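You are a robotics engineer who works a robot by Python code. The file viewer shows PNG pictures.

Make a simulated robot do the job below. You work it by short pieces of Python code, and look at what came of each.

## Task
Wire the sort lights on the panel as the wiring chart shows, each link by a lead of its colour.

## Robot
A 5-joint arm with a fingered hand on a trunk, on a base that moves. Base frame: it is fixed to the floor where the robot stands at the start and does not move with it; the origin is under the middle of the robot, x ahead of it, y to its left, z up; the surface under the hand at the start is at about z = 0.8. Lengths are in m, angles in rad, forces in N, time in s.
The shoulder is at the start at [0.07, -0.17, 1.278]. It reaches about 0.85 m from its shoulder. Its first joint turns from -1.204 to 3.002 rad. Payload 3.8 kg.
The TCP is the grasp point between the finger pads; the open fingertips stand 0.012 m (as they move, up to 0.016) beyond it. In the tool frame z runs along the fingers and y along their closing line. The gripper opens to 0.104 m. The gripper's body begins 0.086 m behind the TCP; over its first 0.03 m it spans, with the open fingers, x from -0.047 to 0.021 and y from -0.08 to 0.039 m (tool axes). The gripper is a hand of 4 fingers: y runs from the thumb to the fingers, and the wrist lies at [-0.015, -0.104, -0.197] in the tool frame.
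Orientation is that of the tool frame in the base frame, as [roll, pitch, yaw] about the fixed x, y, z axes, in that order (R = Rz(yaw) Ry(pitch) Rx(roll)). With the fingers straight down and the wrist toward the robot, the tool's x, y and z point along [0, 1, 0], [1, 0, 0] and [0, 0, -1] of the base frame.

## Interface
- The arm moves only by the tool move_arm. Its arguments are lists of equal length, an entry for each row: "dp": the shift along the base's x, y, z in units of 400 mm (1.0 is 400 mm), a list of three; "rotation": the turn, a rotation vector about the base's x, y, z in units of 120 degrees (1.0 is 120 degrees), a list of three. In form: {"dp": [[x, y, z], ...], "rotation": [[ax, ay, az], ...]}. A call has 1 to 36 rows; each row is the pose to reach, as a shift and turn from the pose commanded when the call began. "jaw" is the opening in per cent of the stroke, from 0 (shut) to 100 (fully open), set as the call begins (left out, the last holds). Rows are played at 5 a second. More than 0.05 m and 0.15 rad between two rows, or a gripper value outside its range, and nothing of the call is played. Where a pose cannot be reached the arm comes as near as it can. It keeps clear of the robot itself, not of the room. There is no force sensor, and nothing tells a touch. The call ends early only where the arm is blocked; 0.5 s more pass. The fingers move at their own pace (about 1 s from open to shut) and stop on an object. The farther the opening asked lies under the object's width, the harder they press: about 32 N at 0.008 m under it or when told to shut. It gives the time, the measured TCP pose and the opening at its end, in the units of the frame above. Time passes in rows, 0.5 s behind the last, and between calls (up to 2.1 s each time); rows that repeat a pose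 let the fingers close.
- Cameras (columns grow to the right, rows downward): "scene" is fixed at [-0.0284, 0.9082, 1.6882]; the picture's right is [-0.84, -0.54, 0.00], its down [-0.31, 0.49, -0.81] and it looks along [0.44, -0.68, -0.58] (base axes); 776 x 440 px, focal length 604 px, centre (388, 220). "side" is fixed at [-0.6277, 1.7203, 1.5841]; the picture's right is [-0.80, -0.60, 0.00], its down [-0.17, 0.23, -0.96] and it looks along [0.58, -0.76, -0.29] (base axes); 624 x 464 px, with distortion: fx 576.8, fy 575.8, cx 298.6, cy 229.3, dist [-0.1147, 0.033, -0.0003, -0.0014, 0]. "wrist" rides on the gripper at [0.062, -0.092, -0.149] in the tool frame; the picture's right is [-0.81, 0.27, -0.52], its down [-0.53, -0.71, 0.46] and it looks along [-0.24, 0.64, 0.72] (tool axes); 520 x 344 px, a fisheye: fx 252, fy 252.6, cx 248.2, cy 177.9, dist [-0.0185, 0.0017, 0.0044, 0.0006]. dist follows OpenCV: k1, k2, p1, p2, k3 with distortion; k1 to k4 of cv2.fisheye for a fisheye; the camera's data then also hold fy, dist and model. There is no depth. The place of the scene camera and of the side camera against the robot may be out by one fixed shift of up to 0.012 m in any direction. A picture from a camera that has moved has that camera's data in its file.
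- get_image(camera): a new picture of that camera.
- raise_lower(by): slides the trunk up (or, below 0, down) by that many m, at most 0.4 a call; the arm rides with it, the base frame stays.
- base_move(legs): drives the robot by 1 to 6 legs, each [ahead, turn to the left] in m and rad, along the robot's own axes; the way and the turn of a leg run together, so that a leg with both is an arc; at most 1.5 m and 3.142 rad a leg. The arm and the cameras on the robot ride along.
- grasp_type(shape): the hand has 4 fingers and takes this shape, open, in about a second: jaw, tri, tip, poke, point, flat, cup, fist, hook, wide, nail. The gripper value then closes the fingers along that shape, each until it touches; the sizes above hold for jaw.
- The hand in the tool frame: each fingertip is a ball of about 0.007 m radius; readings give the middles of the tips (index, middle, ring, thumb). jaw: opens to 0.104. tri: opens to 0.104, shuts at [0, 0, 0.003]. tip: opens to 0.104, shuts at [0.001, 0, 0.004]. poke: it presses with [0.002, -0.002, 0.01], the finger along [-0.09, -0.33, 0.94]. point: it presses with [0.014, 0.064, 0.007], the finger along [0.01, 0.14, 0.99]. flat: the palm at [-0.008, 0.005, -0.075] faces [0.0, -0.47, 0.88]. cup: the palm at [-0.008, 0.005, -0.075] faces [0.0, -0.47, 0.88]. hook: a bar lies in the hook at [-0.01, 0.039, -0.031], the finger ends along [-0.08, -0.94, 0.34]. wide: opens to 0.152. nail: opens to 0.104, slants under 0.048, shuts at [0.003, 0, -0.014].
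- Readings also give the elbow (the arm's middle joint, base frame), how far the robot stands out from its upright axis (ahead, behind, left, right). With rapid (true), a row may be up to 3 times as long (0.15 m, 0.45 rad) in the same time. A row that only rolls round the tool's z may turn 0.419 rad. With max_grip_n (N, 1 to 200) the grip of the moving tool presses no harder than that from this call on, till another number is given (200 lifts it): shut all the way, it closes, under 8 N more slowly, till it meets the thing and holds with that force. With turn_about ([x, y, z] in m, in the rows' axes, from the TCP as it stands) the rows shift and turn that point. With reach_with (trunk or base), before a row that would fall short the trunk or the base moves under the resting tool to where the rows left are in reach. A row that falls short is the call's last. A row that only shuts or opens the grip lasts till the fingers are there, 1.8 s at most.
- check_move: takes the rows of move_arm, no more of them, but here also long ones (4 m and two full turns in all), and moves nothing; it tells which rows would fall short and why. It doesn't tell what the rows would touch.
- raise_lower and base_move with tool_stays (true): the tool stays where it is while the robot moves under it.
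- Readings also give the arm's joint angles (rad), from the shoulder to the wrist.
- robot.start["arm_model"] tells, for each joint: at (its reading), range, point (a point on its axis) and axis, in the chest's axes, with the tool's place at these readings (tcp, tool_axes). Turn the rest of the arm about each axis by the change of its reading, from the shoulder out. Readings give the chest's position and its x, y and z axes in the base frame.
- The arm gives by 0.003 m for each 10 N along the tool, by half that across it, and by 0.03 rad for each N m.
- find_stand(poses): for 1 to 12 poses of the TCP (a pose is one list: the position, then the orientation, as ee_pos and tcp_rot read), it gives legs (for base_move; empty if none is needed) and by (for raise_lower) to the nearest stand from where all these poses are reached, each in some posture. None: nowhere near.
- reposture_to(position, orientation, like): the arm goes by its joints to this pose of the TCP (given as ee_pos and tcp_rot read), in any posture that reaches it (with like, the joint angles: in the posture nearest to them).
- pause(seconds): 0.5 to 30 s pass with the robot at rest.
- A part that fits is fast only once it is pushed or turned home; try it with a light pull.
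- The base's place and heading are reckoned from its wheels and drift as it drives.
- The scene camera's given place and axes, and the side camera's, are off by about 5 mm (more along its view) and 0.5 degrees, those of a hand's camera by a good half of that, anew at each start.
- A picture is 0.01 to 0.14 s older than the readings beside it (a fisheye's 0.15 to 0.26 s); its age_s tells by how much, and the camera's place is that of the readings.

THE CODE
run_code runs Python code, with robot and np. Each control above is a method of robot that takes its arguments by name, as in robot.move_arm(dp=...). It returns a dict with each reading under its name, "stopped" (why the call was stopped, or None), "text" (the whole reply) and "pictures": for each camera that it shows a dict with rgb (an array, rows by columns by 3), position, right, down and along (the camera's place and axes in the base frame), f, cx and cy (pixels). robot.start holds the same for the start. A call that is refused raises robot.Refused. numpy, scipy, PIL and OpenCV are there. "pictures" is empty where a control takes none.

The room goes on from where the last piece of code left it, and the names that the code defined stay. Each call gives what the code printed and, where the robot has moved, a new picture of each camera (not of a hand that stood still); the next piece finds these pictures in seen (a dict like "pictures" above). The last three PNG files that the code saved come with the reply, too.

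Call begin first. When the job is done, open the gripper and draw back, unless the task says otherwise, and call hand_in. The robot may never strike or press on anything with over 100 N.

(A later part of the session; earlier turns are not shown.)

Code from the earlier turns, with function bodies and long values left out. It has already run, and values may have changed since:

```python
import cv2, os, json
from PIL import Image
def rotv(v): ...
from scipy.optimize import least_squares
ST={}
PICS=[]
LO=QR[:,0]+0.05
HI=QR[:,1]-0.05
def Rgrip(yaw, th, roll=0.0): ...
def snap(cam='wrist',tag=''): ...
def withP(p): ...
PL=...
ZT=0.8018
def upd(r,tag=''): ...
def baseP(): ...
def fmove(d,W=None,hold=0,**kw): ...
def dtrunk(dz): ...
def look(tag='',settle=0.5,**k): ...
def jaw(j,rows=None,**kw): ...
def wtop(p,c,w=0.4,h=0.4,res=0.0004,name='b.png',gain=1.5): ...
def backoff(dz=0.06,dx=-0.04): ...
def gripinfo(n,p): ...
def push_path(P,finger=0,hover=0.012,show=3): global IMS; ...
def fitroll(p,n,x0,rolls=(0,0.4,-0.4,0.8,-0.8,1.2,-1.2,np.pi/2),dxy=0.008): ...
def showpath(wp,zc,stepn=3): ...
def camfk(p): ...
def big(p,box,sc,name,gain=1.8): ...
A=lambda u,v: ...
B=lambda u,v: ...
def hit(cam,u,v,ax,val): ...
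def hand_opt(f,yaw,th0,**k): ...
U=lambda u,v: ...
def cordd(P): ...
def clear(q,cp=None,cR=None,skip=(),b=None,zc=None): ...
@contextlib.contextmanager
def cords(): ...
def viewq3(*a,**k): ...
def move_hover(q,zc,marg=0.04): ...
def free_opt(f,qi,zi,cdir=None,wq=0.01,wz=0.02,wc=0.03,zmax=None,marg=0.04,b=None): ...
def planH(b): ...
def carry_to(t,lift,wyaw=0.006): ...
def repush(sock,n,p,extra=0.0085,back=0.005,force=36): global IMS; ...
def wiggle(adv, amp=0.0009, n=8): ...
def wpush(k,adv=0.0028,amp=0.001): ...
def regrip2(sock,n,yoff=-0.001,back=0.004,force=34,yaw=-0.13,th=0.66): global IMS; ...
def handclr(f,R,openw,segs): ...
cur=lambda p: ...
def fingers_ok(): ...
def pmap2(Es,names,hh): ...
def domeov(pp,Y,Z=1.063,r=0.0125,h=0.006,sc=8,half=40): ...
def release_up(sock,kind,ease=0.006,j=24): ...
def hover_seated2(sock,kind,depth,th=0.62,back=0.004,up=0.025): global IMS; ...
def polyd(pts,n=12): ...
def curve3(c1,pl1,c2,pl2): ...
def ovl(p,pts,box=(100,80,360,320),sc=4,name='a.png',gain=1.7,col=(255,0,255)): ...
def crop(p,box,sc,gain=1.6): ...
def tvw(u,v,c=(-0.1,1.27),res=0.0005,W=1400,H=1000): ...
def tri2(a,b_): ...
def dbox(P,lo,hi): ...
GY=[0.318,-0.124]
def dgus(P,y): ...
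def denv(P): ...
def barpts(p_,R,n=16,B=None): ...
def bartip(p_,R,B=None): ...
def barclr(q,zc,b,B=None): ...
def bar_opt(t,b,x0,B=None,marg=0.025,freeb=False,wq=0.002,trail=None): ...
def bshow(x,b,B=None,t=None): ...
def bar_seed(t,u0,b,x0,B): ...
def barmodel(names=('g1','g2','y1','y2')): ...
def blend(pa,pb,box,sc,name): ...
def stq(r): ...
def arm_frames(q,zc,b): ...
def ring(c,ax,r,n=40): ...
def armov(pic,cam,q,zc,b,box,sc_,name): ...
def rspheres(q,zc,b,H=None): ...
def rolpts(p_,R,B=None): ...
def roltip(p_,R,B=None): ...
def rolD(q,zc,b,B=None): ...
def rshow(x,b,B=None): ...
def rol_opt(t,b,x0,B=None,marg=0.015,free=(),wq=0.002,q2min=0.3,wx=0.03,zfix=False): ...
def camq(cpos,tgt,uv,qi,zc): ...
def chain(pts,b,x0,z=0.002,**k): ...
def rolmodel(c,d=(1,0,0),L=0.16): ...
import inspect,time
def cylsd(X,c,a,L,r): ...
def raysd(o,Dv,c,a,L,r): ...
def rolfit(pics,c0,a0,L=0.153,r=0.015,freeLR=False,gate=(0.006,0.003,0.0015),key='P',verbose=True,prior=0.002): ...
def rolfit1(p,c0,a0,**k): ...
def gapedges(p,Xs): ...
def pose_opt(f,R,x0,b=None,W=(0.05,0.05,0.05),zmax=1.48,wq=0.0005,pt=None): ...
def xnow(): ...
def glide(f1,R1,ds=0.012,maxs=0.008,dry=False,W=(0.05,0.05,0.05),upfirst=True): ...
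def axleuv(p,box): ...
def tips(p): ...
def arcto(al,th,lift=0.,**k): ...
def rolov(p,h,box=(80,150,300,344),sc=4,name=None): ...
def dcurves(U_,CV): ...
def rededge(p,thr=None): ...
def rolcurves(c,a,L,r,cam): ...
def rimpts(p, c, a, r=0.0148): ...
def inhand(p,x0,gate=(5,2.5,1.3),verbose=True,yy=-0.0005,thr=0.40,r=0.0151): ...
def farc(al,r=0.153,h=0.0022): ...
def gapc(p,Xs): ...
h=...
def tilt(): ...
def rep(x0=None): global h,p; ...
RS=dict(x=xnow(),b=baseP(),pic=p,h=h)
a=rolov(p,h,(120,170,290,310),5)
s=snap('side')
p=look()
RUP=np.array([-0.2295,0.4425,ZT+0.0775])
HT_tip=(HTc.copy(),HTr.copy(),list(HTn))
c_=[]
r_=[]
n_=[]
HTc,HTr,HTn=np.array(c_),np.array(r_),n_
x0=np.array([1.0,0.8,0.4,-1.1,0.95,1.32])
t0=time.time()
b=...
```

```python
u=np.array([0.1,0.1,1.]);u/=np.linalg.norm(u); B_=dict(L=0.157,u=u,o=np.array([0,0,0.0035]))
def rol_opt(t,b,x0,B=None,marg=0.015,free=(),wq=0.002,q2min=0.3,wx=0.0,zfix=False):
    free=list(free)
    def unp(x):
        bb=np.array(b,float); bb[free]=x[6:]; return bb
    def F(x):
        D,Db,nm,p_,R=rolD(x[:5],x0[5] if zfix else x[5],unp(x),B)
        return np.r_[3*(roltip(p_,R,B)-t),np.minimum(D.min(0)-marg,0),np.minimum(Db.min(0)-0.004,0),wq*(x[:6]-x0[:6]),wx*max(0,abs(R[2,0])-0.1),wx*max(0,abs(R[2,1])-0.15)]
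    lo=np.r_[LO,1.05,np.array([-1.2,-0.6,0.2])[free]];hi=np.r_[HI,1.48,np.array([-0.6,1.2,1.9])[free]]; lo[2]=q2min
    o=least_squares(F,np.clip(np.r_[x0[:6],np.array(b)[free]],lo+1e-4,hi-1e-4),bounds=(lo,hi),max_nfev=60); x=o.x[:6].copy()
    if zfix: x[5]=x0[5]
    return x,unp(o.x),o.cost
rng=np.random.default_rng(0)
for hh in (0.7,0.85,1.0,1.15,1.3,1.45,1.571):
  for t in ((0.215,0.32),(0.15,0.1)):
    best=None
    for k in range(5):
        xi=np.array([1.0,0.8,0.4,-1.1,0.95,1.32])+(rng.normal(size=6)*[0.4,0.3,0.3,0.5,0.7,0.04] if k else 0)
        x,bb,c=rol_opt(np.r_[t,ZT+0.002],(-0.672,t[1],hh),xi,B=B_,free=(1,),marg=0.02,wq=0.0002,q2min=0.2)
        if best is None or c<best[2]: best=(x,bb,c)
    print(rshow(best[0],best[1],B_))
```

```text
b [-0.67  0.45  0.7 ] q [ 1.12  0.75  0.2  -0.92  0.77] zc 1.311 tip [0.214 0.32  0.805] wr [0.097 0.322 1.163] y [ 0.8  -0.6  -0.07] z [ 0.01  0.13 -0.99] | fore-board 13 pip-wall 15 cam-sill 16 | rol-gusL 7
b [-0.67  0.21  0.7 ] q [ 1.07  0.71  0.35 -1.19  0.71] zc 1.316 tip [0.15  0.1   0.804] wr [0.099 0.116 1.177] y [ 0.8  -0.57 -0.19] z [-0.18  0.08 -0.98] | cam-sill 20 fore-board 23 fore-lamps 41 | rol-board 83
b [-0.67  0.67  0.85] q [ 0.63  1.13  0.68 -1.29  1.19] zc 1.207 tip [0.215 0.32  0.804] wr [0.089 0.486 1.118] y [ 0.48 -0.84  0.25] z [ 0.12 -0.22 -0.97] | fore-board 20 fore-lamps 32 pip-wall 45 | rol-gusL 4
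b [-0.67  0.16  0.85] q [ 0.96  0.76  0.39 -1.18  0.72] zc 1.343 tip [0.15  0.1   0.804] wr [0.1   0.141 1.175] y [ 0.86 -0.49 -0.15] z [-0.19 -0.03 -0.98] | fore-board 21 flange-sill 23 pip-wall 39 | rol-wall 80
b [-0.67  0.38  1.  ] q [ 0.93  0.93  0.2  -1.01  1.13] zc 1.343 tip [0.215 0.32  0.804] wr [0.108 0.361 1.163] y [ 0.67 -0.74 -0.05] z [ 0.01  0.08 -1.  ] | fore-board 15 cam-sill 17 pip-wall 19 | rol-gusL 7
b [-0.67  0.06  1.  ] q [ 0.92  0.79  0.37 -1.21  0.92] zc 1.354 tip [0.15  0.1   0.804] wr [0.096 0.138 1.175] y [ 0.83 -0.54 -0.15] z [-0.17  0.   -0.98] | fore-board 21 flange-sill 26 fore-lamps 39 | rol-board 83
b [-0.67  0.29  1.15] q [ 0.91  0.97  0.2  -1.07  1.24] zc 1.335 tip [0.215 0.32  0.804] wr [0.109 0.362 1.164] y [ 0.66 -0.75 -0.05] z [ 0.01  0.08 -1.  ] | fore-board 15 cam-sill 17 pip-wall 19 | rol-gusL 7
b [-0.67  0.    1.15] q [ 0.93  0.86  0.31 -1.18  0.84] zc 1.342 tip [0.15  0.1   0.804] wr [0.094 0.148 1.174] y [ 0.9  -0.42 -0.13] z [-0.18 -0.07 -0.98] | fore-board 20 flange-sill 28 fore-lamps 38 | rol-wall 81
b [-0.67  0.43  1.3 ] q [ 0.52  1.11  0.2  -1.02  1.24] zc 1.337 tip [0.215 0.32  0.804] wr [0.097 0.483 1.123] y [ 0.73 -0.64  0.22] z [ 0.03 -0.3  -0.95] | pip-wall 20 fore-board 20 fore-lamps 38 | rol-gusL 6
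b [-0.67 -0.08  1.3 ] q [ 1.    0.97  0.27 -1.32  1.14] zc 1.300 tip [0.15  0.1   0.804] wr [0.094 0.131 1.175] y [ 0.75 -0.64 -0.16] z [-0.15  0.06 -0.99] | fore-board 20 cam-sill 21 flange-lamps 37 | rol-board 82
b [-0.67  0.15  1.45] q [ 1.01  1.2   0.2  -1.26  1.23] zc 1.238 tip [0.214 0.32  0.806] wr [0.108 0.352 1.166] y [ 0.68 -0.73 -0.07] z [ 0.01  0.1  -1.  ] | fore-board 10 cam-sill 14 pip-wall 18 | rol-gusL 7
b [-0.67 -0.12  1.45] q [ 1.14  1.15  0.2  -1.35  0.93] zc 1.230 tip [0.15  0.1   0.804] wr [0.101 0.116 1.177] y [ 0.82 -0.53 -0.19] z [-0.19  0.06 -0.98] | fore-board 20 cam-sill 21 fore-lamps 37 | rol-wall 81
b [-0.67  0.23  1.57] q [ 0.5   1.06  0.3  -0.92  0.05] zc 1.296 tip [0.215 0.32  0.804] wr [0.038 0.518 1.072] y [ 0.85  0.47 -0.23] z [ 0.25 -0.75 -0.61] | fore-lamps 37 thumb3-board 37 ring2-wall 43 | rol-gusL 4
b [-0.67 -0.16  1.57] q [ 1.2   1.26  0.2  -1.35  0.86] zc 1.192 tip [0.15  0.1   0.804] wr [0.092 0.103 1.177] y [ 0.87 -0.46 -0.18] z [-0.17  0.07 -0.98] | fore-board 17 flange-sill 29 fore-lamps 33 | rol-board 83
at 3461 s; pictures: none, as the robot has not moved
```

```python
import types
names=[k for k,v in globals().items() if isinstance(v,types.FunctionType)]
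print(len(names)); print(names[-70:])
vs=[(k,type(v).__name__,getattr(v,'shape',len(v) if hasattr(v,'__len__') else '')) for k,v in list(globals().items())[-190:] if not isinstance(v,(types.FunctionType,types.ModuleType,int,float,str,np.floating))]
print(vs)
print([(i,q['tag']) for i,q in enumerate(PICS) if q['tag']][-40:])
```

```text
281
['_hand_opt1', 'U', '_clear0', 'cordd', 'cords', '_viewq3', 'free_opt', 'planH', 'carry_to', 'repush', 'wiggle', 'regrip2', 'wpush', 'handclr', 'cur', 'fingers_ok', 'pmap2', 'domeov', 'release_up', 'hover_seated2', 'polyd', 'curve3', 'ovl', 'tvw', 'tri2', 'dbox', 'dgus', 'denv', 'rspheres', 'barpts', 'bartip', 'barclr', 'bar_opt', 'bshow', 'bar_seed', 'barmodel', 'blend', 'stq', 'arm_frames', 'ring', 'armov', 'rolpts', 'roltip', 'rolD', 'rshow', 'rol_opt', 'camq', 'chain', 'rolmodel', 'rededge', 'cylsd', 'raysd', 'rolfit', 'rolfit1', 'gapedges', 'pose_opt', 'xnow', 'glide', 'axleuv', 'tips', 'farc', 'arcto', 'inhand', 'rolov', 'rolcurves', 'dcurves', 'rimpts', 'gapc', 'tilt', 'rep']
[('LP', 'list', 4), ('SK', 'tuple', 3), ('HS2', 'ndarray', (12,)), ('E', 'ndarray', (12, 33)), ('TVa', 'dict', 4), ('pa', 'dict', 23), ('TVb', 'dict', 4), ('ECseg', 'list', 2), ('wps', 'list', 3), ('D2', 'list', 6), ('H2_', 'ndarray', (17,)), ('pl', 'list', 3), ('bI', 'ndarray', (3,)), ('dome', 'list', 1), ('cand', 'list', 37), ('pp', 'dict', 22), ('P0', 'ndarray', (3,)), ('qb', 'ndarray', (5,)), ('plan', 'list', 3), ('b2', 'ndarray', (3,)), ('dx', 'ndarray', (6,)), ('P_', 'ndarray', (13, 3)), ('n_', 'list', 22), ('GC', 'ndarray', (8, 3)), ('pL', 'dict', 22), ('A1', 'ndarray', (3,)), ('A2', 'ndarray', (3,)), ('fR', 'ndarray', (3,)), ('hR', 'dict', 11), ('p0_', 'dict', 21), ('p1_', 'dict', 21), ('i0', 'ndarray', (720, 720, 3)), ('i1', 'ndarray', (720, 720,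 3)), ('p2_', 'dict', 21), ('sc2', 'dict', 13), ('dirv', 'tuple', 3), ('pB0', 'dict', 21), ('HOLE', 'dict', 12), ('GY', 'list', 2), ('ON', 'list', 7), ('HJ', 'list', 19), ('HJc', 'ndarray', (19, 3)), ('HJr', 'ndarray', (19,)), ('HJn', 'list', 19), ('BAR', 'dict', 4), ('rng', 'Generator', ''), ('res', 'list', 18), ('x0', 'ndarray', (6,)), ('c_', 'list', 22), ('u0', 'ndarray', (3,)), ('WP', 'list', 6), ('fB', 'ndarray', (3,)), ('hB', 'dict', 11), ('pOpen', 'dict', 21), ('pG', 'dict', 21), ('QG', 'ndarray', (5,)), ('BG', 'ndarray', (3,)), ('i2', 'ndarray', (720, 720, 3)), ('i3', 'ndarray', (720, 720, 3)), ('HT', 'list', 20), ('HTc', 'ndarray', (22, 3)), ('HTr', 'ndarray', (22,)), ('HTn', 'list', 22), ('ROL', 'dict', 3), ('Vq', 'list', 4), ('pV0', 'dict', 21), ('Vx', 'ndarray', (6, 2)), ('L_', 'ndarray', (6, 2)), ('pR0', 'dict', 22), ('pR1', 'dict', 22), ('RHOME', 'ndarray', (3,)), ('pR2', 'dict', 22), ('o2', 'dict', 5), ('o3', 'dict', 5), ('pR3', 'dict', 22), ('pR4', 'dict', 21), ('pR5', 'dict', 21), ('RH', 'dict', 6), ('pR6', 'dict', 22), ('o0', 'dict', 5), ('T', 'ndarray', (4, 3)), ('RH2', 'dict', 6), ('pR7', 'dict', 22), ('RG', 'dict', 6), ('pG0', 'dict', 21), ('pG1', 'dict', 21), ('pG2', 'dict', 22), ('pG3', 'dict', 22), ('fN', 'ndarray', (3,)), ('pG4', 'dict', 21), ('BX', 'tuple', 4), ('pN0', 'dict', 21), ('RN', 'dict', 3), ('PIV', 'ndarray', (3,)), ('CAMT', 'dict', 10), ('h0', 'dict', 6), ('cKDTree', 'type', ''), ('W_', 'list', 4), ('TIP0', 'ndarray', (3,)), ('RS', 'dict', 4), ('pS0', 'dict', 22), ('pS1', 'dict', 22), ('pS2', 'dict', 22), ('RUP', 'ndarray', (3,)), ('HT_tip', 'tuple', 3), ('c0', 'ndarray', (3,)), ('xi', 'ndarray', (6,))]
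[(651, 'ins'), (652, 'ins'), (663, 'ins'), (664, 'ins'), (665, 'ins'), (666, 'ins'), (667, 'ins'), (668, 'ins'), (710, 'ins'), (711, 'ins'), (712, 'ins'), (713, 'ins'), (714, 'ins'), (715, 'ins'), (716, 'ins'), (717, 'ins'), (778, 'ins'), (779, 'ins'), (780, 'ins'), (781, 'ins'), (782, 'ins'), (783, 'ins'), (784, 'ins'), (785, 'ins'), (786, 'ins'), (794, 'ins'), (795, 'ins'), (796, 'ins'), (827, 'ins'), (828, 'ins'), (829, 'ins'), (830, 'ins'), (831, 'ins'), (832, 'ins'), (833, 'ins'), (834, 'ins'), (835, 'ins'), (841, 'ins'), (842, 'ins'), (843, 'ins')]
at 3461 s; pictures: none, as the robot has not moved
```

```python
out=[]
for i,q in enumerate(PICS):
    if q['cam']=='wrist' and 'P' in q:
        c=np.array(q['P']['position'])
        if c[0]>0.03 and (c[2]>1.13 or c[1]>0.43): out.append(i); print(i,c.round(3),np.round(q['P']['along'],2),q.get('ok'),q['st']['time_s'])
print({k:np.round(v,3) for k,v in PL.items()})
```

```text
478 [0.042 0.257 1.446] [ 0.11  0.01 -0.99] None 1616.4
{'g1': array([-0.294,  0.388,  2.556])}
at 3461 s; pictures: none, as the robot has not moved
```

```python
for i,q in enumerate(PICS):
    if q['cam']=='wrist':
        try: c=np.array(withP(q)['position'])
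        except Exception as e: continue
        if c[0]>-0.05 and (c[2]>1.15 or c[1]>0.43): print(i,c.round(3),np.round(withP(q)['along'],2),q.get('ok'),q['st']['time_s'],q['seg'])
wtop(PICS[478],(0.14,0.17),w=0.7,h=0.3,res=0.0004,name='a.png',gain=2.0)
Image.fromarray(crop(PICS[478],(0,0,520,344),3)).save('b.png')
```

```text
389 [-0.048  0.039  1.181] [ 0.15 -0.64 -0.76] True 1394.3 25
390 [-0.046  0.039  1.182] [ 0.15 -0.64 -0.76] True 1396.9 25
391 [-0.043  0.039  1.182] [ 0.15 -0.64 -0.76] True 1397.9 25
392 [-0.04   0.038  1.183] [ 0.15 -0.63 -0.76] True 1398.9 25
393 [-0.037  0.038  1.183] [ 0.15 -0.63 -0.76] True 1399.9 25
394 [-0.034  0.037  1.183] [ 0.15 -0.63 -0.76] True 1401.1 25
478 [0.042 0.257 1.446] [ 0.11  0.01 -0.99] None 1616.4 29
565 [-0.049  0.145  1.184] [ 0.17 -0.62 -0.77] True 1937.5 38
778 [-0.049  0.286  1.181] [ 0.12 -0.65 -0.75] True 2823.7 69
779 [-0.048  0.286  1.181] [ 0.12 -0.65 -0.75] True 2824.8 69
780 [-0.046  0.285  1.181] [ 0.13 -0.64 -0.76] True 2826.2 69
781 [-0.043  0.285  1.182] [ 0.13 -0.64 -0.76] True 2828.1 69
782 [-0.041  0.284  1.182] [ 0.13 -0.64 -0.76] True 2829.1 69
783 [-0.039  0.284  1.183] [ 0.12 -0.64 -0.76] True 2830.4 69
784 [-0.036  0.284  1.183] [ 0.12 -0.64 -0.76] True 2831.3 69
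785 [-0.033  0.283  1.183] [ 0.12 -0.63 -0.77] True 2832.4 69
786 [-0.032  0.283  1.183] [ 0.12 -0.63 -0.77] True 2833.6 69
827 [-0.049  0.342  1.182] [ 0.13 -0.64 -0.76] True 3036.0 77
828 [-0.047  0.341  1.182] [ 0.13 -0.64 -0.76] True 3037.6 77
829 [-0.045  0.341  1.182] [ 0.13 -0.64 -0.76] True 3039.7 77
830 [-0.042  0.34   1.183] [ 0.13 -0.64 -0.76] True 3041.8 77
831 [-0.039  0.34   1.183] [ 0.13 -0.63 -0.76] True 3042.9 77
832 [-0.036  0.339  1.183] [ 0.13 -0.63 -0.76] True 3044.0 77
833 [-0.033  0.339  1.184] [ 0.13 -0.63 -0.77] True 3045.4 77
834 [-0.03   0.338  1.184] [ 0.13 -0.63 -0.77] True 3046.6 77
835 [-0.027  0.338  1.184] [ 0.13 -0.62 -0.77] True 3048.0 77
at 3461 s; pictures: a.png, b.png
```

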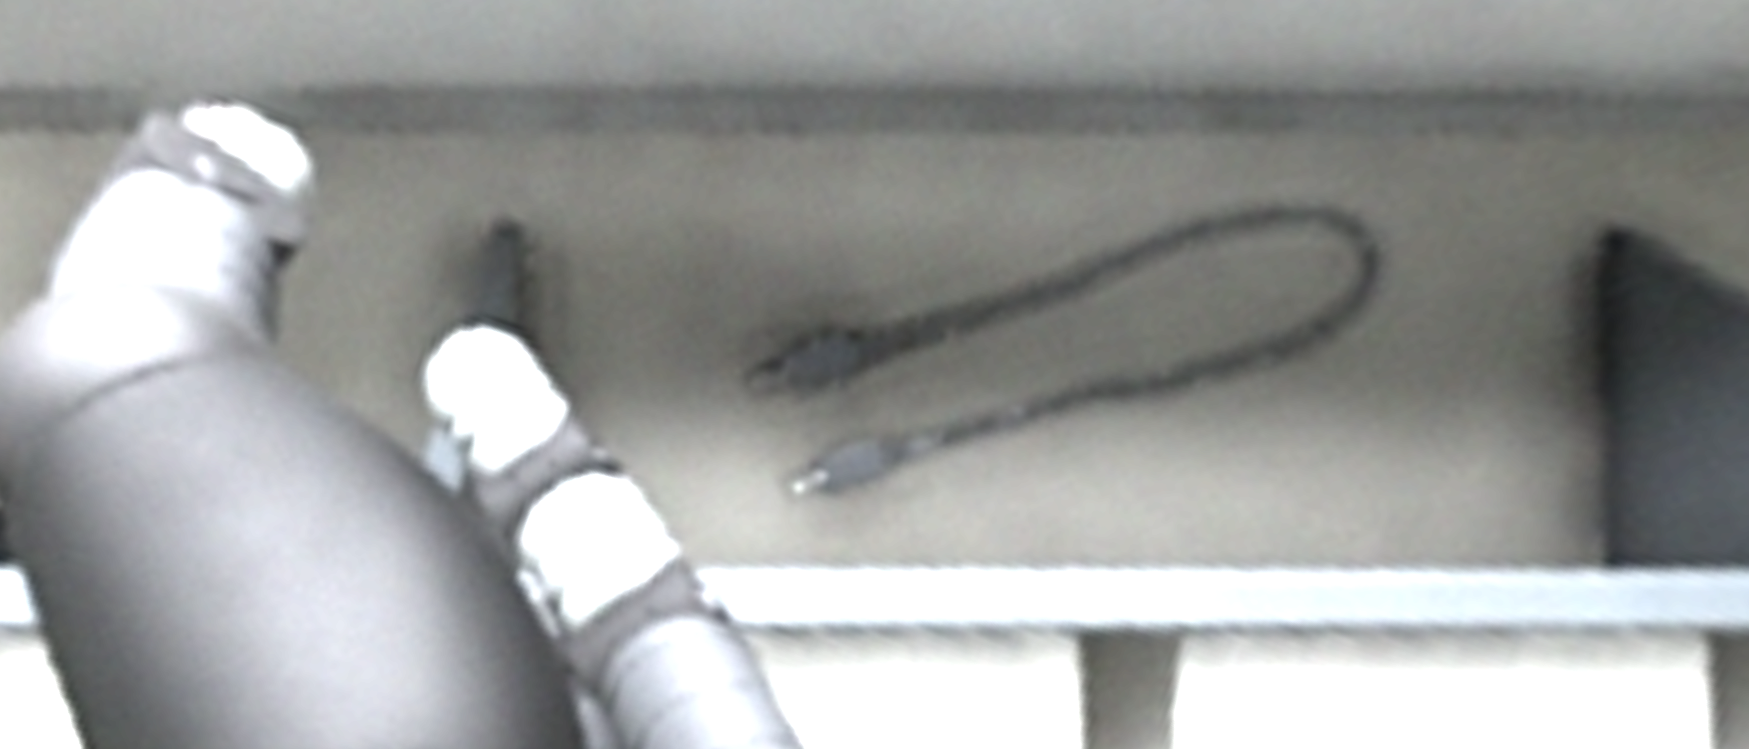

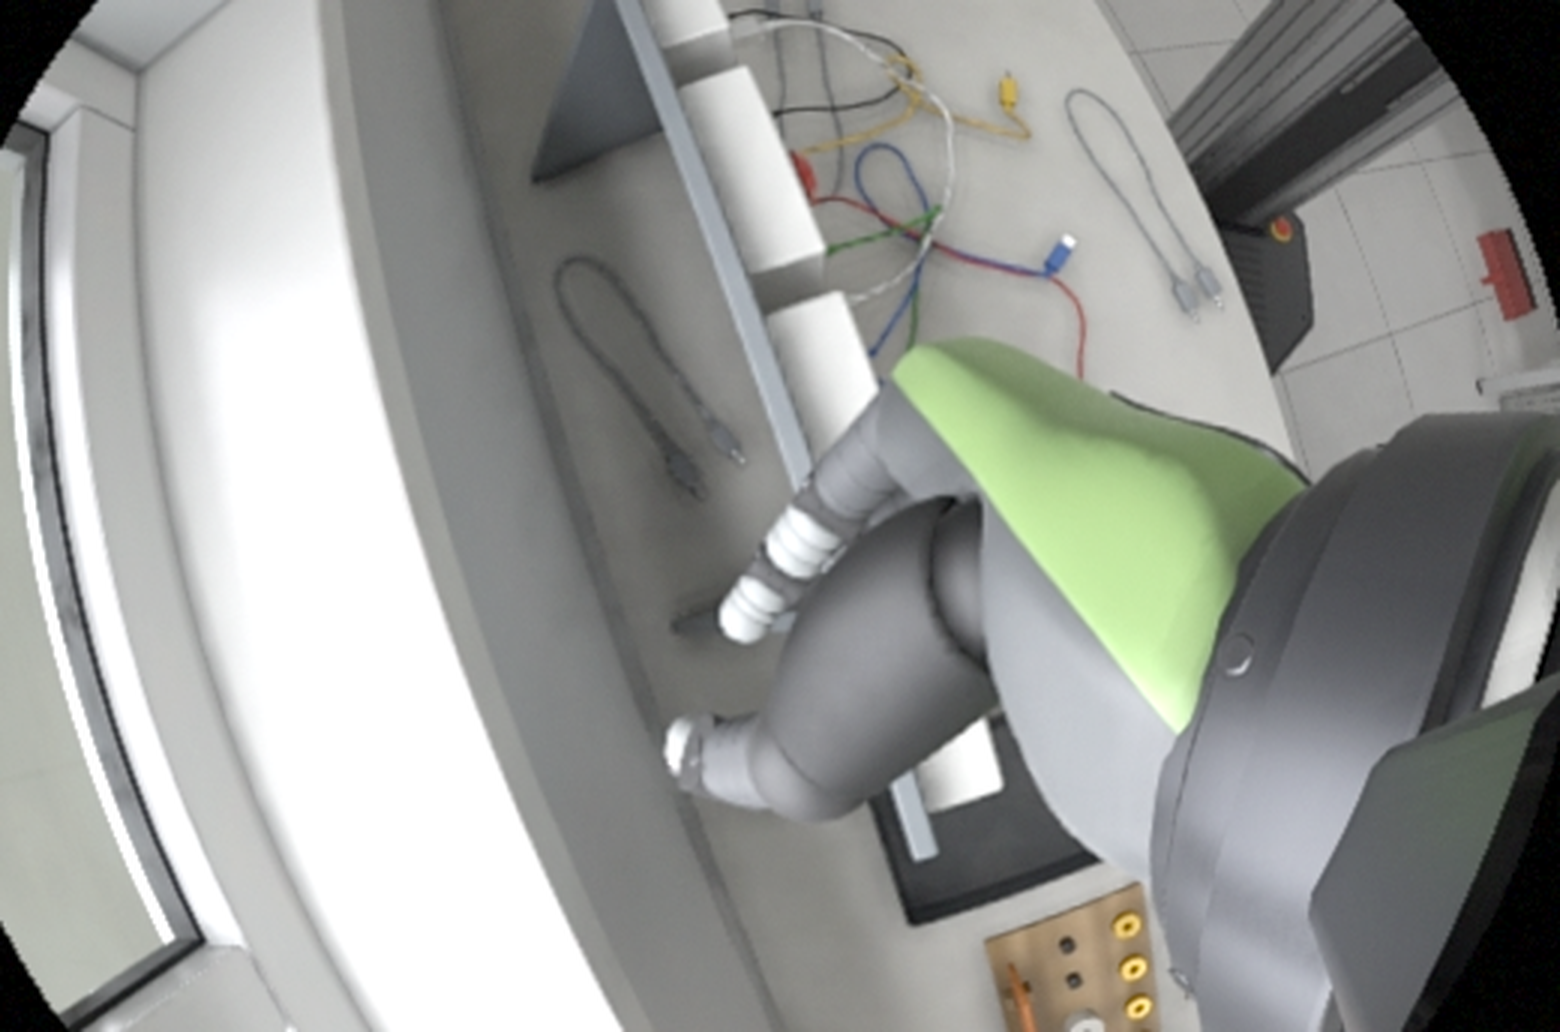

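```python
LEAD0=np.array([(0.094,0.202),(0.104,0.178),(0.111,0.156),(0.121,0.12),(0.133,0.084),(0.14,0.044),(0.150,0.008),(0.164,-0.018),(0.182,-0.030),(0.199,-0.021),(0.205,0.004),(0.199,0.04),(0.183,0.08),(0.168,0.12),(0.152,0.166),(0.147,0.192),(0.139,0.218)])
def resamp(C,l=0.0125):
    from scipy.interpolate import splprep,splev
    tck,_=splprep(np.array(C).T,s=0,k=3); Q=np.array(splev(np.linspace(0,1,800),tck)).T; s=np.r_[0,np.cumsum(np.linalg.norm(np.diff(Q,axis=0),axis=1))]
    n=int(round(s[-1]/l)); t=np.linspace(0,s[-1],n+1); return np.c_[np.interp(t,s,Q[:,0]),np.interp(t,s,Q[:,1])]
def simlead(P,paths,Lf=0.04,mp=0.3,mu=0.6,ds=0.002,nit=14,rec=0.06):
    P=P.copy(); N=len(P); l=np.linalg.norm(np.diff(P,axis=0),axis=1); lm=l.mean(); I=np.arange(N-1)
    rs=np.full(N-1,0.0017); rs[[1,2,-2,-3]]=0.0065; rs[[3,-4]]=0.003; rn=np.maximum(np.r_[rs,rs[-1]],np.r_[rs[0],rs])*0.9
    f=np.full(N,lm); f[[0,-1]]=1e-4; f[[1,2,3,-2,-3,-4]]=mp/3
    kb=np.full(N-2,Lf**3/lm); kb[[0,1,2,-1,-2,-3]]*=200; ks=2e4; kc=3e3; out=[P.copy()]; pegs=[np.array(paths[0][0],float)]; far=np.abs(np.arange(N)[:,None]-I[None]-0.5)>4
    def segd(X,A,B):
        d=B-A; t=np.clip(((X-A)*d).sum(-1)/(d*d).sum(-1),0,1); v=A+t[...,None]*d-X; n=np.linalg.norm(v,axis=-1)+1e-12; return t,v/n[...,None],n
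    acc=0
    for path in paths:
        path=np.array(path,float); s=np.r_[0,np.cumsum(np.linalg.norm(np.diff(path,axis=0),axis=1))]; t_=np.linspace(0,s[-1],int(s[-1]/ds)+2); G_=np.c_[np.interp(t_,s,path[:,0]),np.interp(t_,s,path[:,1])]
        V=np.zeros_like(P)
        for k in range(1,len(G_)):
            P0=P.copy(); g=G_[k]; dg=g-G_[k-1]; P=P+0.5*V; Fn={}
            for it in range(nit):
                e=np.diff(P,axis=0); n=np.linalg.norm(e,axis=1); u=e/n[:,None]; w=np.c_[-u[:,1],u[:,0]]/n[:,None]
                Js=np.zeros((N-1,N,2)); Js[I,I]=-u; Js[I,I+1]=u; Ja=np.zeros((N-1,N,2)); Ja[I,I]=-w; Ja[I,I+1]=w
                th=np.arctan2(u[:-1,0]*u[1:,1]-u[:-1,1]*u[1:,0],(u[:-1]*u[1:]).sum(1))
                J=[np.sqrt(ks)*Js.reshape(N-1,-1),np.sqrt(kb)[:,None]*(Ja[1:]-Ja[:-1]).reshape(N-2,-1)]; r=[np.sqrt(ks)*(n-l),np.sqrt(kb)*th]
                def row(items,res,k_):
                    a=np.zeros((N,2))
                    for i,v in items: a[i]+=v
                    J.append(np.sqrt(k_)*a.reshape(1,-1)); r.append([np.sqrt(k_)*res])
                t,nv,d=segd(g,P[:-1],P[1:])
                for i in np.where(d<rs+0.004)[0]:
                    pen=rs[i]+0.004-d[i]; row([(i,(1-t[i])*nv[i]),(i+1,t[i]*nv[i])],-pen,kc); Fn[i]=0.5*Fn.get(i,0.2)+0.5*min(kc*pen,3); tv=np.array([-nv[i,1],nv[i,0]])
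                    sl=((1-t[i])*(P[i]-P0[i])+t[i]*(P[i+1]-P0[i+1])-dg)@tv; row([(i,(1-t[i])*tv),(i+1,t[i]*tv)],sl,mu*Fn[i]/(abs(sl)+1e-4))
                t,nv,d=segd(P[:,None],P[None,:-1],P[None,1:])
                for a,i in zip(*np.where(far&(d<rn[:,None]+rs[None]))): row([(i,(1-t[a,i])*nv[a,i]),(i+1,t[a,i]*nv[a,i]),(a,-nv[a,i])],d[a,i]-rn[a]-rs[i],kc)
                t,nv,d=segd(P,np.array([0.05,0.318]),np.array([0.194,0.318]))
                for a in np.where(d<rn+0.006)[0]: row([(a,-nv[a])],d[a]-rn[a]-0.006,kc)
                for a in np.where((P[:,0]<0.052+rn)&(P[:,1]<0.43))[0]: row([(a,np.array([1.,0]))],P[a,0]-0.052-rn[a],kc)
                J=np.vstack(J); r=np.concatenate(r); Dl=P-P0; wf=np.repeat(f/(np.linalg.norm(Dl,axis=1)+(3e-4 if it<3 else 3e-5)),2)
                dx=np.linalg.solve(J.T@J+np.diag(wf+3),-(J.T@r+wf*Dl.ravel())).reshape(N,2); m=np.abs(dx).max(); P=P+dx*min(1,0.002/m)
            V=P-P0; acc+=np.linalg.norm(dg)
            if acc>=rec or k==len(G_)-1: acc=0; out.append(P.copy()); pegs.append(g)
    return out,pegs
def drawsim(out,pegs,paths,txt='',sc=1000):
    im=np.full((int(0.22*sc),int(0.64*sc),3),255,np.uint8); px=lambda X:np.c_[(0.56-np.atleast_2d(X)[:,1])*sc,(0.26-np.atleast_2d(X)[:,0])*sc].astype(np.int32)
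    for a,b in (((0.052,-0.2),(0.052,0.43)),((0.239,-0.2),(0.239,0.6)),((0.05,0.318),(0.2,0.318))): cv2.polylines(im,[px([a,b])],False,(0,0,0),2)
    for pa in paths: cv2.polylines(im,[px(pa)],False,(0,200,0),1)
    for i,(P,g) in enumerate(zip(out,pegs)):
        t=i/max(1,len(out)-1); c=(int(200*t+40),int(170*(1-t)),int(240*(1-t))); last=i==len(out)-1
        cv2.polylines(im,[px(P)],False,c,2 if last else 1,cv2.LINE_AA); cv2.polylines(im,[px(P[1:4]),px(P[-4:-1])],False,c,7 if last else 3); cv2.circle(im,tuple(int(v) for v in px(g)[0]),4,c,1)
    cv2.putText(im,txt,(3,14),0,0.45,(0,0,0),1); return im
PL0=resamp(LEAD0); print(len(PL0))
PA=[[(0.085,0.085),(0.15,0.135),(0.195,0.2),(0.217,0.28),(0.218,0.36),(0.2,0.43),(0.17,0.5)]]
PB=[[(0.179,-0.005),(0.09,-0.02),(0.09,0.11),(0.215,0.28),(0.22,0.42),(0.2,0.5)]]
PC=[[(0.085,0.06),(0.16,0.10),(0.2,0.17),(0.217,0.28),(0.218,0.36),(0.2,0.43),(0.17,0.5)]]
t0=time.time(); rows=[]
for pa,nm in ((PA,'A'),(PB,'B'),(PC,'C')):
    rows.append(np.hstack([drawsim(*simlead(PL0,pa,mp=mp,mu=mu,Lf=Lf,rec=0.09),pa,'%s mp%.2f mu%.1f Lf%.3f'%(nm,mp,mu,Lf)) for mp,mu,Lf in ((0.15,0.6,0.04),(0.5,0.6,0.04),(0.3,1.0,0.05))]))
Image.fromarray(np.vstack(rows)).save('a.png'); print(time.time()-t0)
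```

```text
43
30.562785148620605
at 3461 s; pictures: a.png
```

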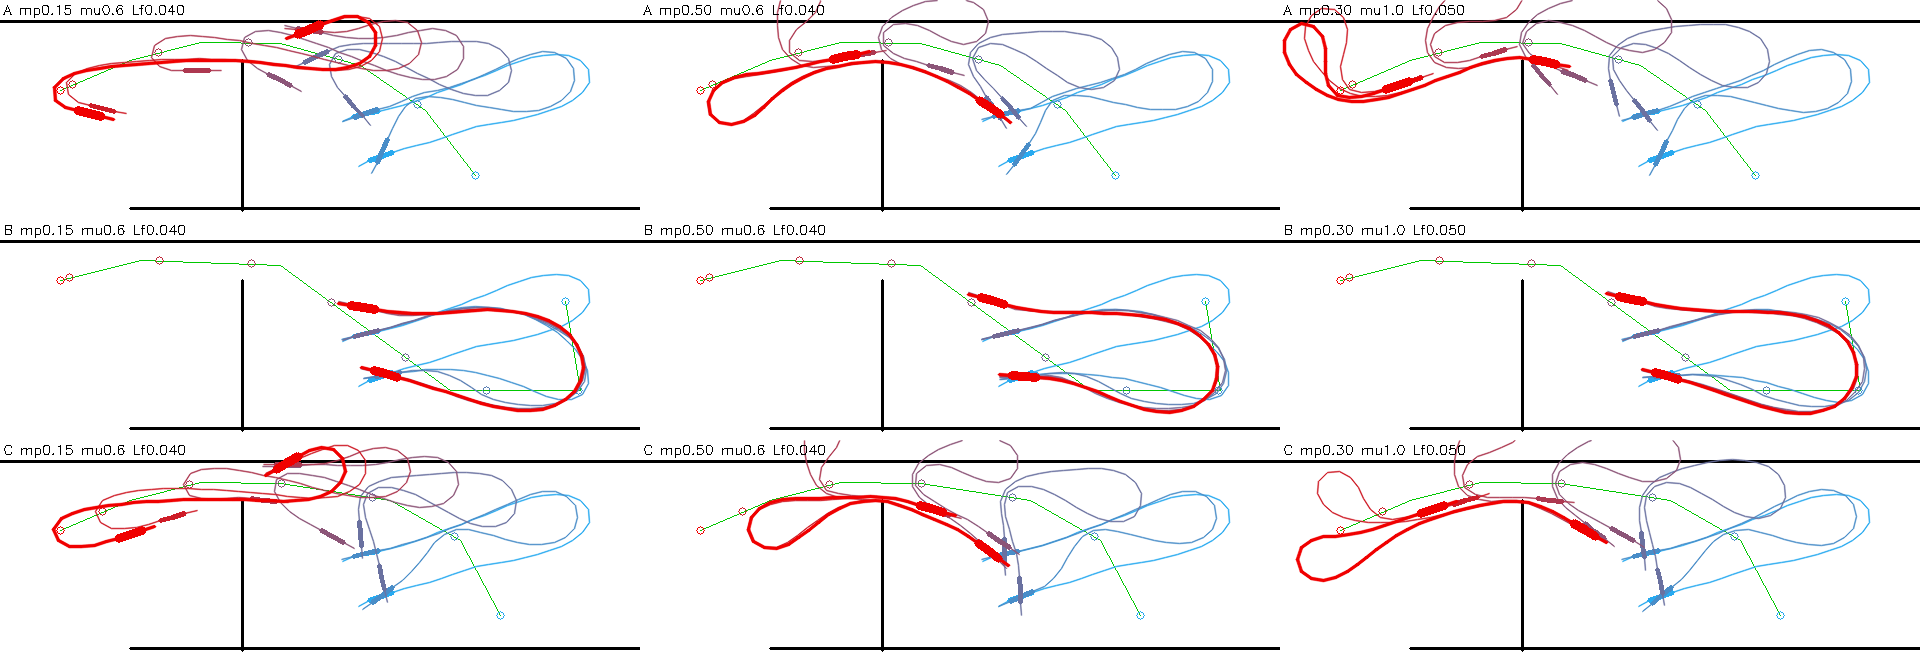

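```python
END=[(0.214,0.29),(0.214,0.35),(0.2,0.41),(0.17,0.48)]
PD1=[[(0.145,0.10),(0.19,0.15),(0.21,0.22)]+END]
PD2=[[(0.145,0.07),(0.195,0.12),(0.212,0.19)]+END]
PD3=[[(0.135,0.13),(0.175,0.17),(0.205,0.23)]+END]
PAR=((0.15,0.6,0.04),(0.5,0.6,0.04),(0.3,1.0,0.05))
def simrows(L,P0=None,rec=0.09):
    rows=[]
    for pa,nm in L: rows.append(np.hstack([drawsim(*simlead(PL0 if P0 is None else P0,pa,mp=mp,mu=mu,Lf=Lf,rec=rec),pa,'%s mp%.2f mu%.1f Lf%.3f'%(nm,mp,mu,Lf)) for mp,mu,Lf in PAR]))
    Image.fromarray(np.vstack(rows)).save('a.png')
PD4=[[(0.14,0.07),(0.09,0.06)],[(0.20,0.11),(0.125,0.10)],[(0.105,0.09),(0.16,0.125),(0.195,0.19)]+END]
simrows([(PD1,'D1'),(PD2,'D2'),(PD3,'D3'),(PD4,'D4')])
```

```text
at 3461 s; pictures: a.png
```

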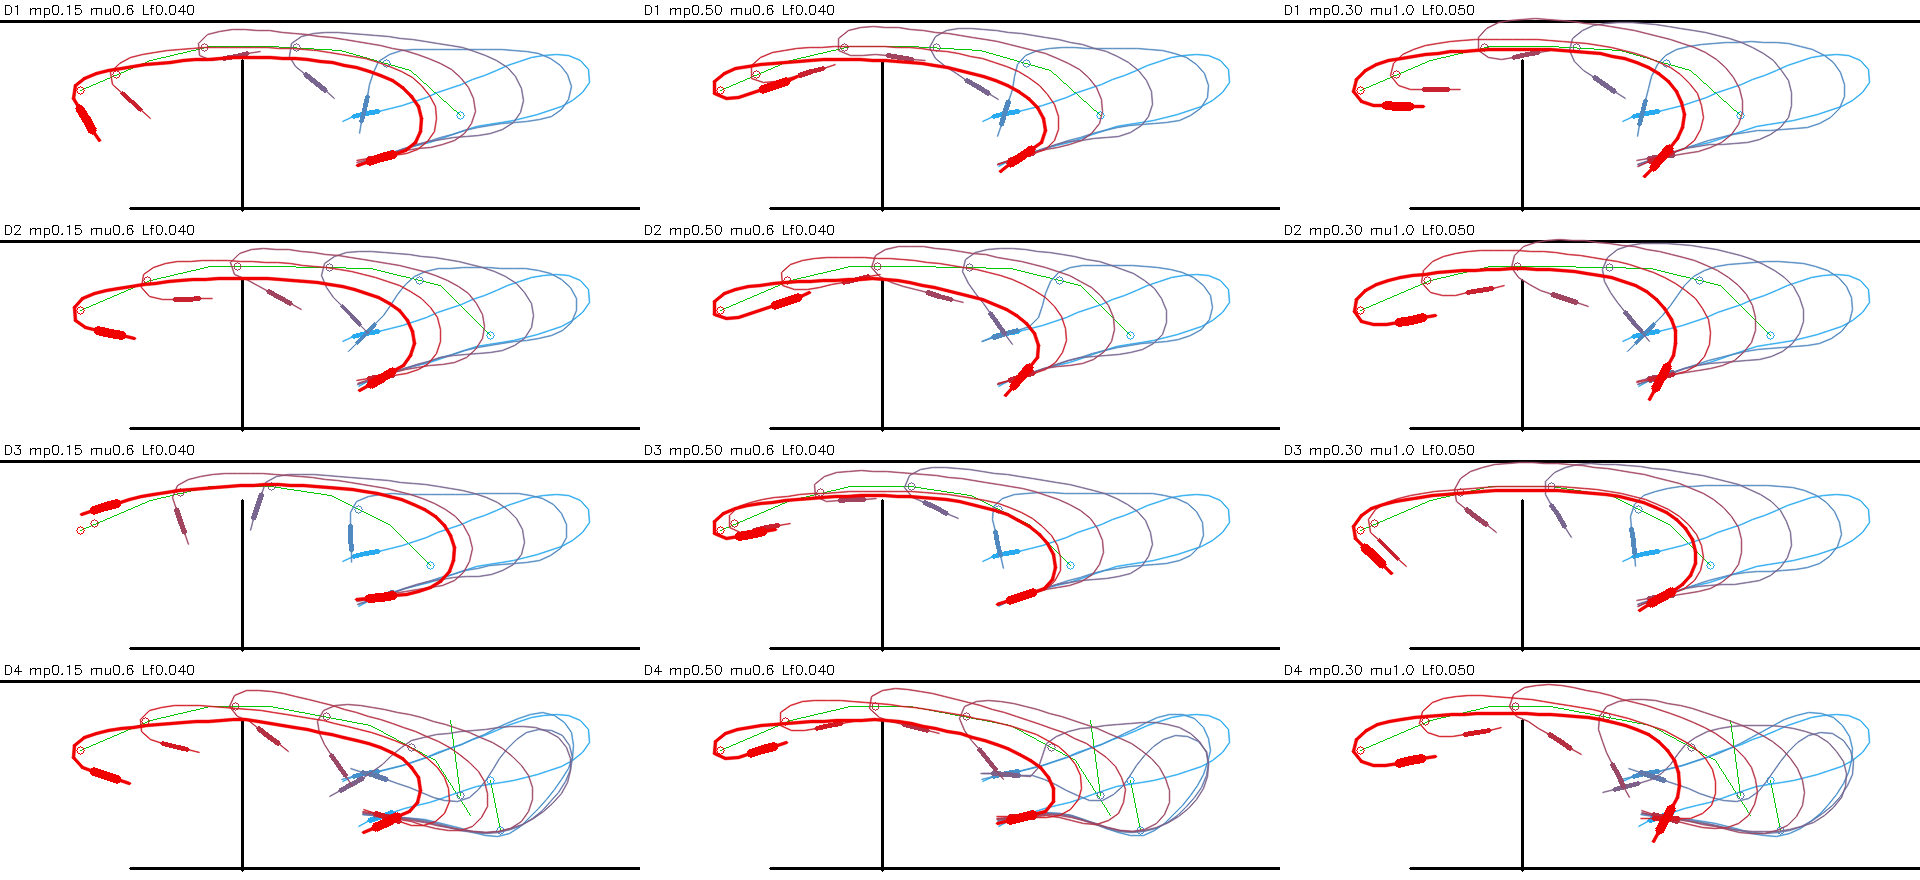

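```python
def densify(pts,ds=0.02):
    pts=np.array(pts,float); s=np.r_[0,np.cumsum(np.linalg.norm(np.diff(pts,axis=0),axis=1))]; t=np.linspace(0,s[-1],int(np.ceil(s[-1]/ds))+1); return np.stack([np.interp(t,s,pts[:,k]) for k in range(pts.shape[1])],1)
PATH=densify([(0.145,0.095),(0.19,0.145),(0.208,0.22),(0.213,0.29),(0.213,0.35),(0.2,0.41),(0.17,0.48)],0.03)
def scan(b,B,path=PATH,x0=(1.0,0.8,0.4,-1.1,0.95,1.33),i0=None,q2min=0.2):
    i0=int(np.argmin(abs(path[:,1]-(b[1]-0.1+(b[2]-0.85)*0.6)))) if i0 is None else i0; out=[None]*len(path); xs=[None]*len(path)
    for rng_ in (range(i0,len(path)),range(i0,-1,-1)):
        x=np.array(x0)
        for i in rng_:
            x,_,c=rol_opt(np.r_[path[i],ZT+0.001],b,x,B=B,marg=0.02,wq=0.002,q2min=q2min); D,Db,nm,p_,R=rolD(x[:5],x[5],b,B)
            out[i]=min(D.min(),0.03)*1000-3*max(0,roltip(p_,R,B)[2]-ZT-0.001)*1000; xs[i]=x
    return np.array(out),xs
print(' '*22,' '.join('%3d'%(y*100) for y in PATH[:,1]))
for hh in (0.8,0.95,1.1):
    for dy in (0.0,0.06,0.12,0.2):
        b=(-0.675,0.25-(hh-0.85)*0.6+dy,hh); o,xs=scan(b,B_); print('%.3f %.3f %.2f     '%b,' '.join('%3d'%v for v in o))
```

```text
9  11  13  16  19  22  25  28  31  34  36  39  42  45  48
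-0.675 0.280 0.80       22  21  19  17  15  12  11   9   7   5   3   2   5   4   2
-0.675 0.340 0.80       20  19  16  15  14  12  12  11  10   9   9  10  11  14  19
-0.675 0.400 0.80       12  12   9  10  11  11  11  11  11  11  12  13  16  19  21
-0.675 0.480 0.80       -8  -6  -8  -6  -2   0   4   7  10  11  12  15  18  22  25
-0.675 0.190 0.95       22  22  19  18  16  13  11   9   6   2   0  -4  -4  -7 -12
-0.675 0.250 0.95       19  19  18  17  16  14  13  12  10   9   8   7   7   8  19
-0.675 0.310 0.95       19  18  16  15  15  14  14  14  12  12  12  13  15  16  19
-0.675 0.390 0.95        9   8   7   8   9  10  13  13  13  14  14  15  18  23  26
-0.675 0.100 1.10       21  21  19  17  14  11   8   4   0  -7 -13 -17 -23 -30 -37
-0.675 0.160 1.10       19  19  18  16  15  13  12  10   7   4   2  -1  -2  -5 -10
-0.675 0.220 1.10       15  16  15  15  14  14  14  13  11  10   9   9   9   9  19
-0.675 0.300 1.10        4   4   4   6   8  10  12  13  13  13  13  14  16  19  22
at 3461 s; pictures: none, as the robot has not moved
```

```python
def Rfor(u,yaw):
    R0=Rgrip(yaw,0.); v=R0@u; ax=np.cross(v,[0,0,-1.]); return rotv(ax/np.linalg.norm(ax)*np.arcsin(np.linalg.norm(ax)))@R0
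RUP=np.array([-0.2295,0.4425,ZT+0.077]); fU=np.array([-0.2295,0.4425,ZT+0.154-0.0105])
PT=np.array([0.,0.0003,0.0035])
for yw in (0,0.15,0.3):
    x,e,er=pose_opt(fU,Rfor(u,yw),RS['x'],pt=PT); print(yw,x.round(3),(e*1000).round(1),er.round(3))
print(xnow())
```

```text
0 [ 0.498  0.631  0.882 -1.582  1.557  1.431] [ 0.  0. -0.] [-0.  0. -0.]
0.15 [ 0.45   0.622  0.888 -1.472  1.457  1.451] [ 0.  0. -0.] [-0.  0. -0.]
0.3 [ 0.412  0.612  0.872 -1.345  1.354  1.473] [ 0.  0. -0.] [-0.  0. -0.]
[ 0.389   0.703   1.248  -1.773   1.611   1.4275]
at 3461 s; pictures: none, as the robot has not moved
```

```python
RU=Rfor(u,0.)
glide(fU+[0,0,0.042],RU,ds=0.008); p=look(); e=p['tp']+p['tR']@PT-fU; print((e*1000).round(1),p['tR'].T@[0,0,-1])
a=ovl(p,rolmodel(RUP,[0,0,1],L=0.154),box=(120,170,290,330),sc=5,name=None)
fmove([-e[0],-e[1],0],np.diag([0.05,0.05,0.02])); dtrunk(-0.022); p=look(); e=p['tp']+p['tR']@PT-fU; print((e*1000).round(1))
b=ovl(p,rolmodel(RUP,[0,0,1],L=0.154),box=(120,170,290,330),sc=5,name=None)
Image.fromarray(np.hstack([a,b])).save('a.png')
```

```text
loc n=6 med=0.05 max=0.20 dcam [ 1.  -0.1 -0.2] seg [-0.8319 -0.0336 -0.0586]
[-1.4 -0.  41.2] [0.1008 0.0972 0.9902]
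loc n=6 med=0.07 max=0.18 dcam [ 1.2 -0.3 -0.4] seg [-0.8318 -0.0337 -0.0585]
[ 0.9 -0.9 19.3]
at 3473 s; pictures: scene, wrist, side, a.png
```

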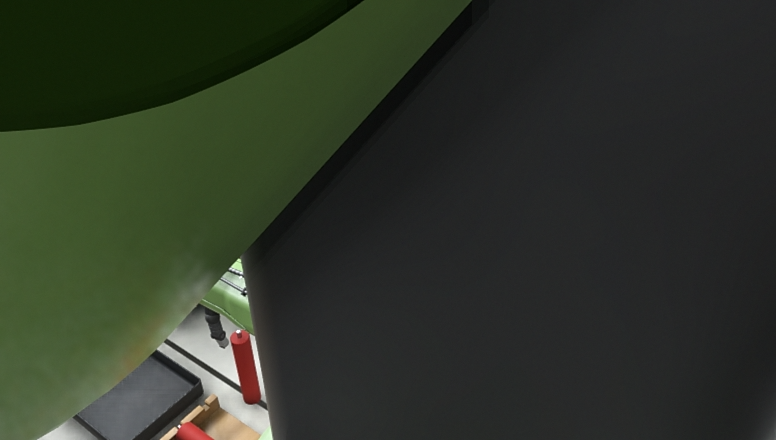

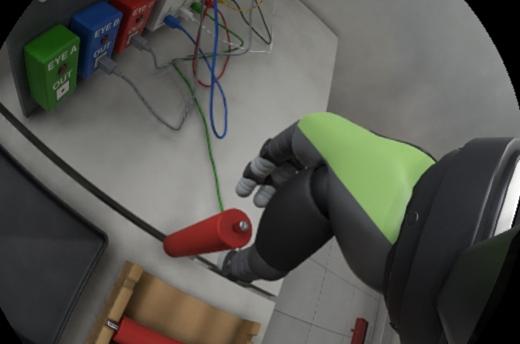

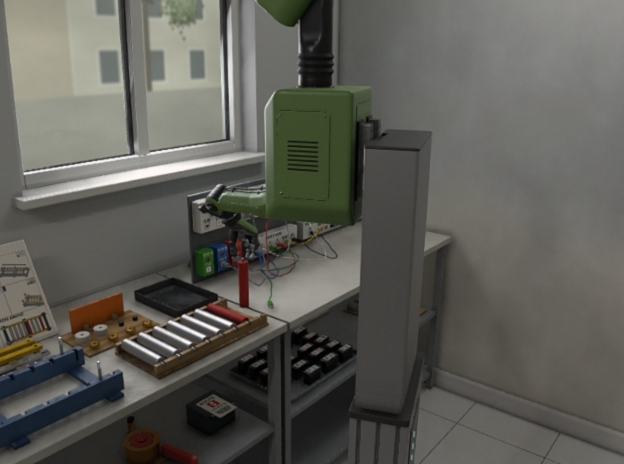

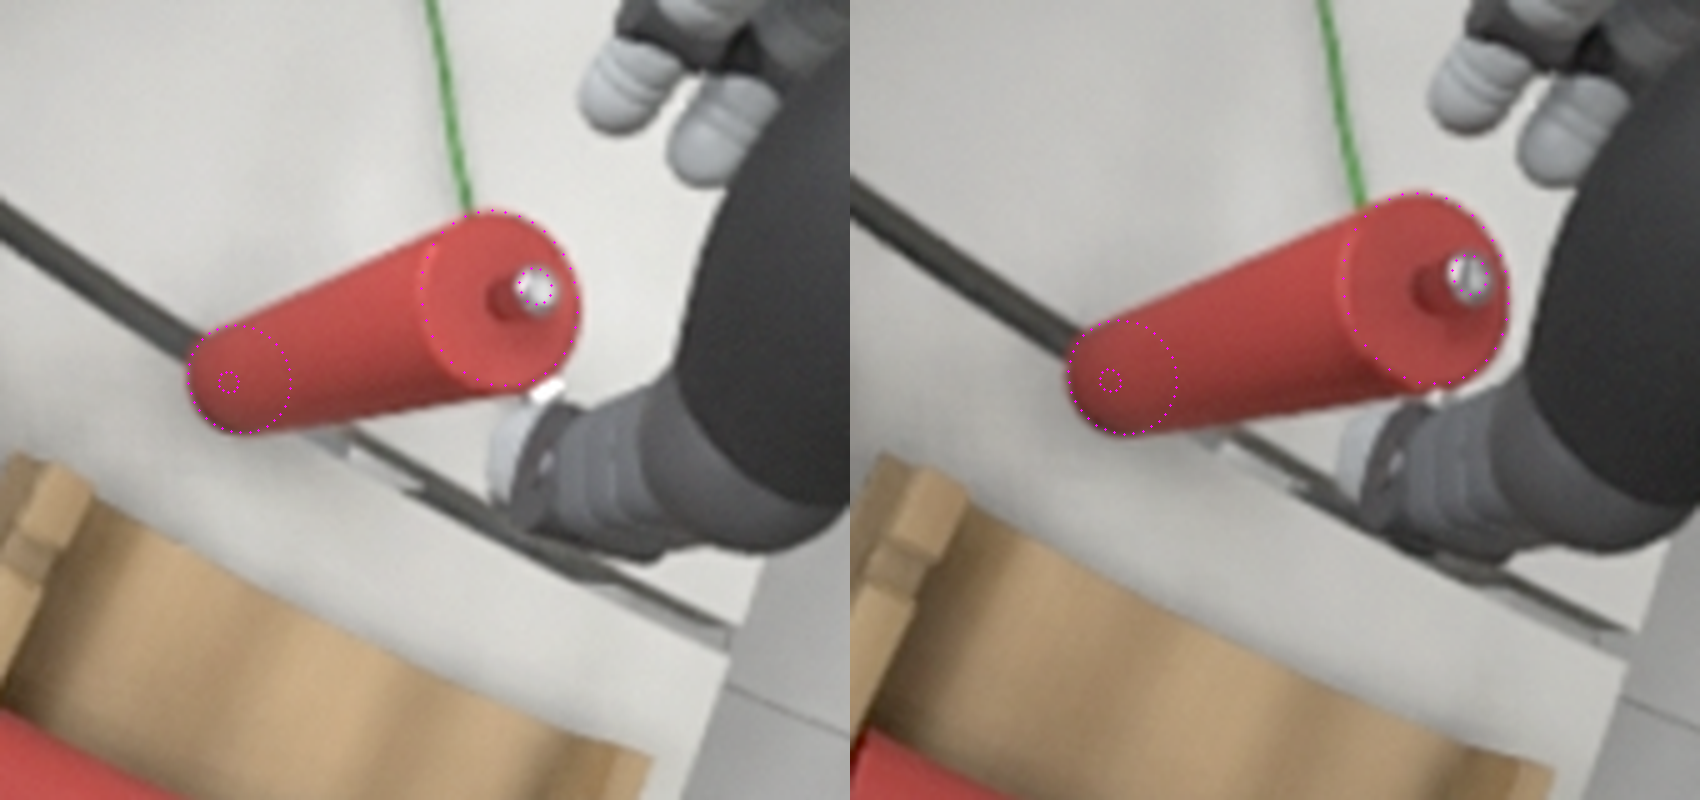

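```python
fmove([-e[0],-e[1],0],np.diag([0.05,0.05,0.02])); dtrunk(-e[2]-0.0005); p=look(); e=p['tp']+p['tR']@PT-fU; print((e*1000).round(1))
h=dict(x=np.array([0.1,0.1,0,0.011])); 
def inh(p,x0,**k): return inhand(p,x0,yy=0.0003,**k)
def rep(x0=None):
    global p,h
    p=look(verbose=False); T=np.array(ST['r']['fingertips']); print('w %.4f'%ST['r']['grip_width'],T[[0,1,3]].ravel()*1000,'f',(p['tp']+p['tR']@PT).round(4),'tilt',(tilt()[:2]*1000).round(1),'zc %.4f'%ST['cp'][2]); h=inh(p,h['x'] if x0 is None else x0)
rep(); ims=[rolov(p,h,(120,170,290,310),5)]; RT=dict(x=xnow(),b=baseP(),pic=p,h=h)
jaw(0,rows=8,max_grip_n=7); rep(); ims.append(rolov(p,h,(120,170,290,310),5))
jaw(0,rows=4,max_grip_n=20); rep(); ims.append(rolov(p,h,(120,170,290,310),5))
dtrunk(0.005); rep(); ims.append(rolov(p,h,(120,170,290,310),5))
Image.fromarray(np.vstack([np.hstack(ims[:2]),np.hstack(ims[2:])])).save('a.png')
```

```text
loc n=6 med=0.05 max=0.17 dcam [ 0.2 -0.2 -0.5] seg [-0.8317 -0.0335 -0.0586]
[-0.2 -0.6 -0.5]
w 0.0465 [  9.1  29.4   4.3  -8.9  29.5   3.9  -0.1 -30.6   3. ] f [-0.2298  0.4421  0.9447] tilt [ 0.  -0.2] zc 1.4346
  inhand pitch 0.102 side 0.098 across 0.0 top 11.1 r 15.0 | n 113 med 0.14 | tip tool [0.0156 0.0153 0.1564] world [-0.2294  0.4429  0.7903] axis [ 0.002  0.006 -1.   ]
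w 0.0246 [  9.9  16.6   3.2  -8.3  18.4   4.2  -0.4 -22.2   3.2] f [-0.2295  0.4421  0.9448] tilt [ 0.1 -0.4] zc 1.4346
  inhand pitch 0.105 side 0.101 across -1.8 top 8.0 r 15.3 | n 114 med 0.21 | tip tool [0.0147 0.0161 0.1596] world [-0.2302  0.4424  0.7872] axis [ 0.007  0.002 -1.   ]
w 0.0200 [  8.1  15.7   4.7  -8.8  17.    3.9  -0.4 -22.2   3.2] f [-0.2297  0.4417  0.9452] tilt [ 0.  -0.2] zc 1.4346
  inhand pitch 0.110 side 0.100 across -2.6 top 7.0 r 15.3 | n 110 med 0.17 | tip tool [0.0148 0.016  0.1605] world [-0.2303  0.4422  0.7867] axis [ 0.012  0.002 -1.   ]
w 0.0200 [  9.8  15.7   3.5  -8.8  17.    3.9   0.5 -23.    2.9] f [-0.2299  0.442   0.949 ] tilt [ 0.2 -0.5] zc 1.4383
  inhand pitch 0.100 side 0.100 across -1.9 top 6.3 r 15.3 | n 113 med 0.19 | tip tool [0.0139 0.0162 0.1613] world [-0.2317  0.4421  0.7898] axis [ 0.001  0.    -1.   ]
at 3482 s; pictures: scene, wrist, side, a.png
```

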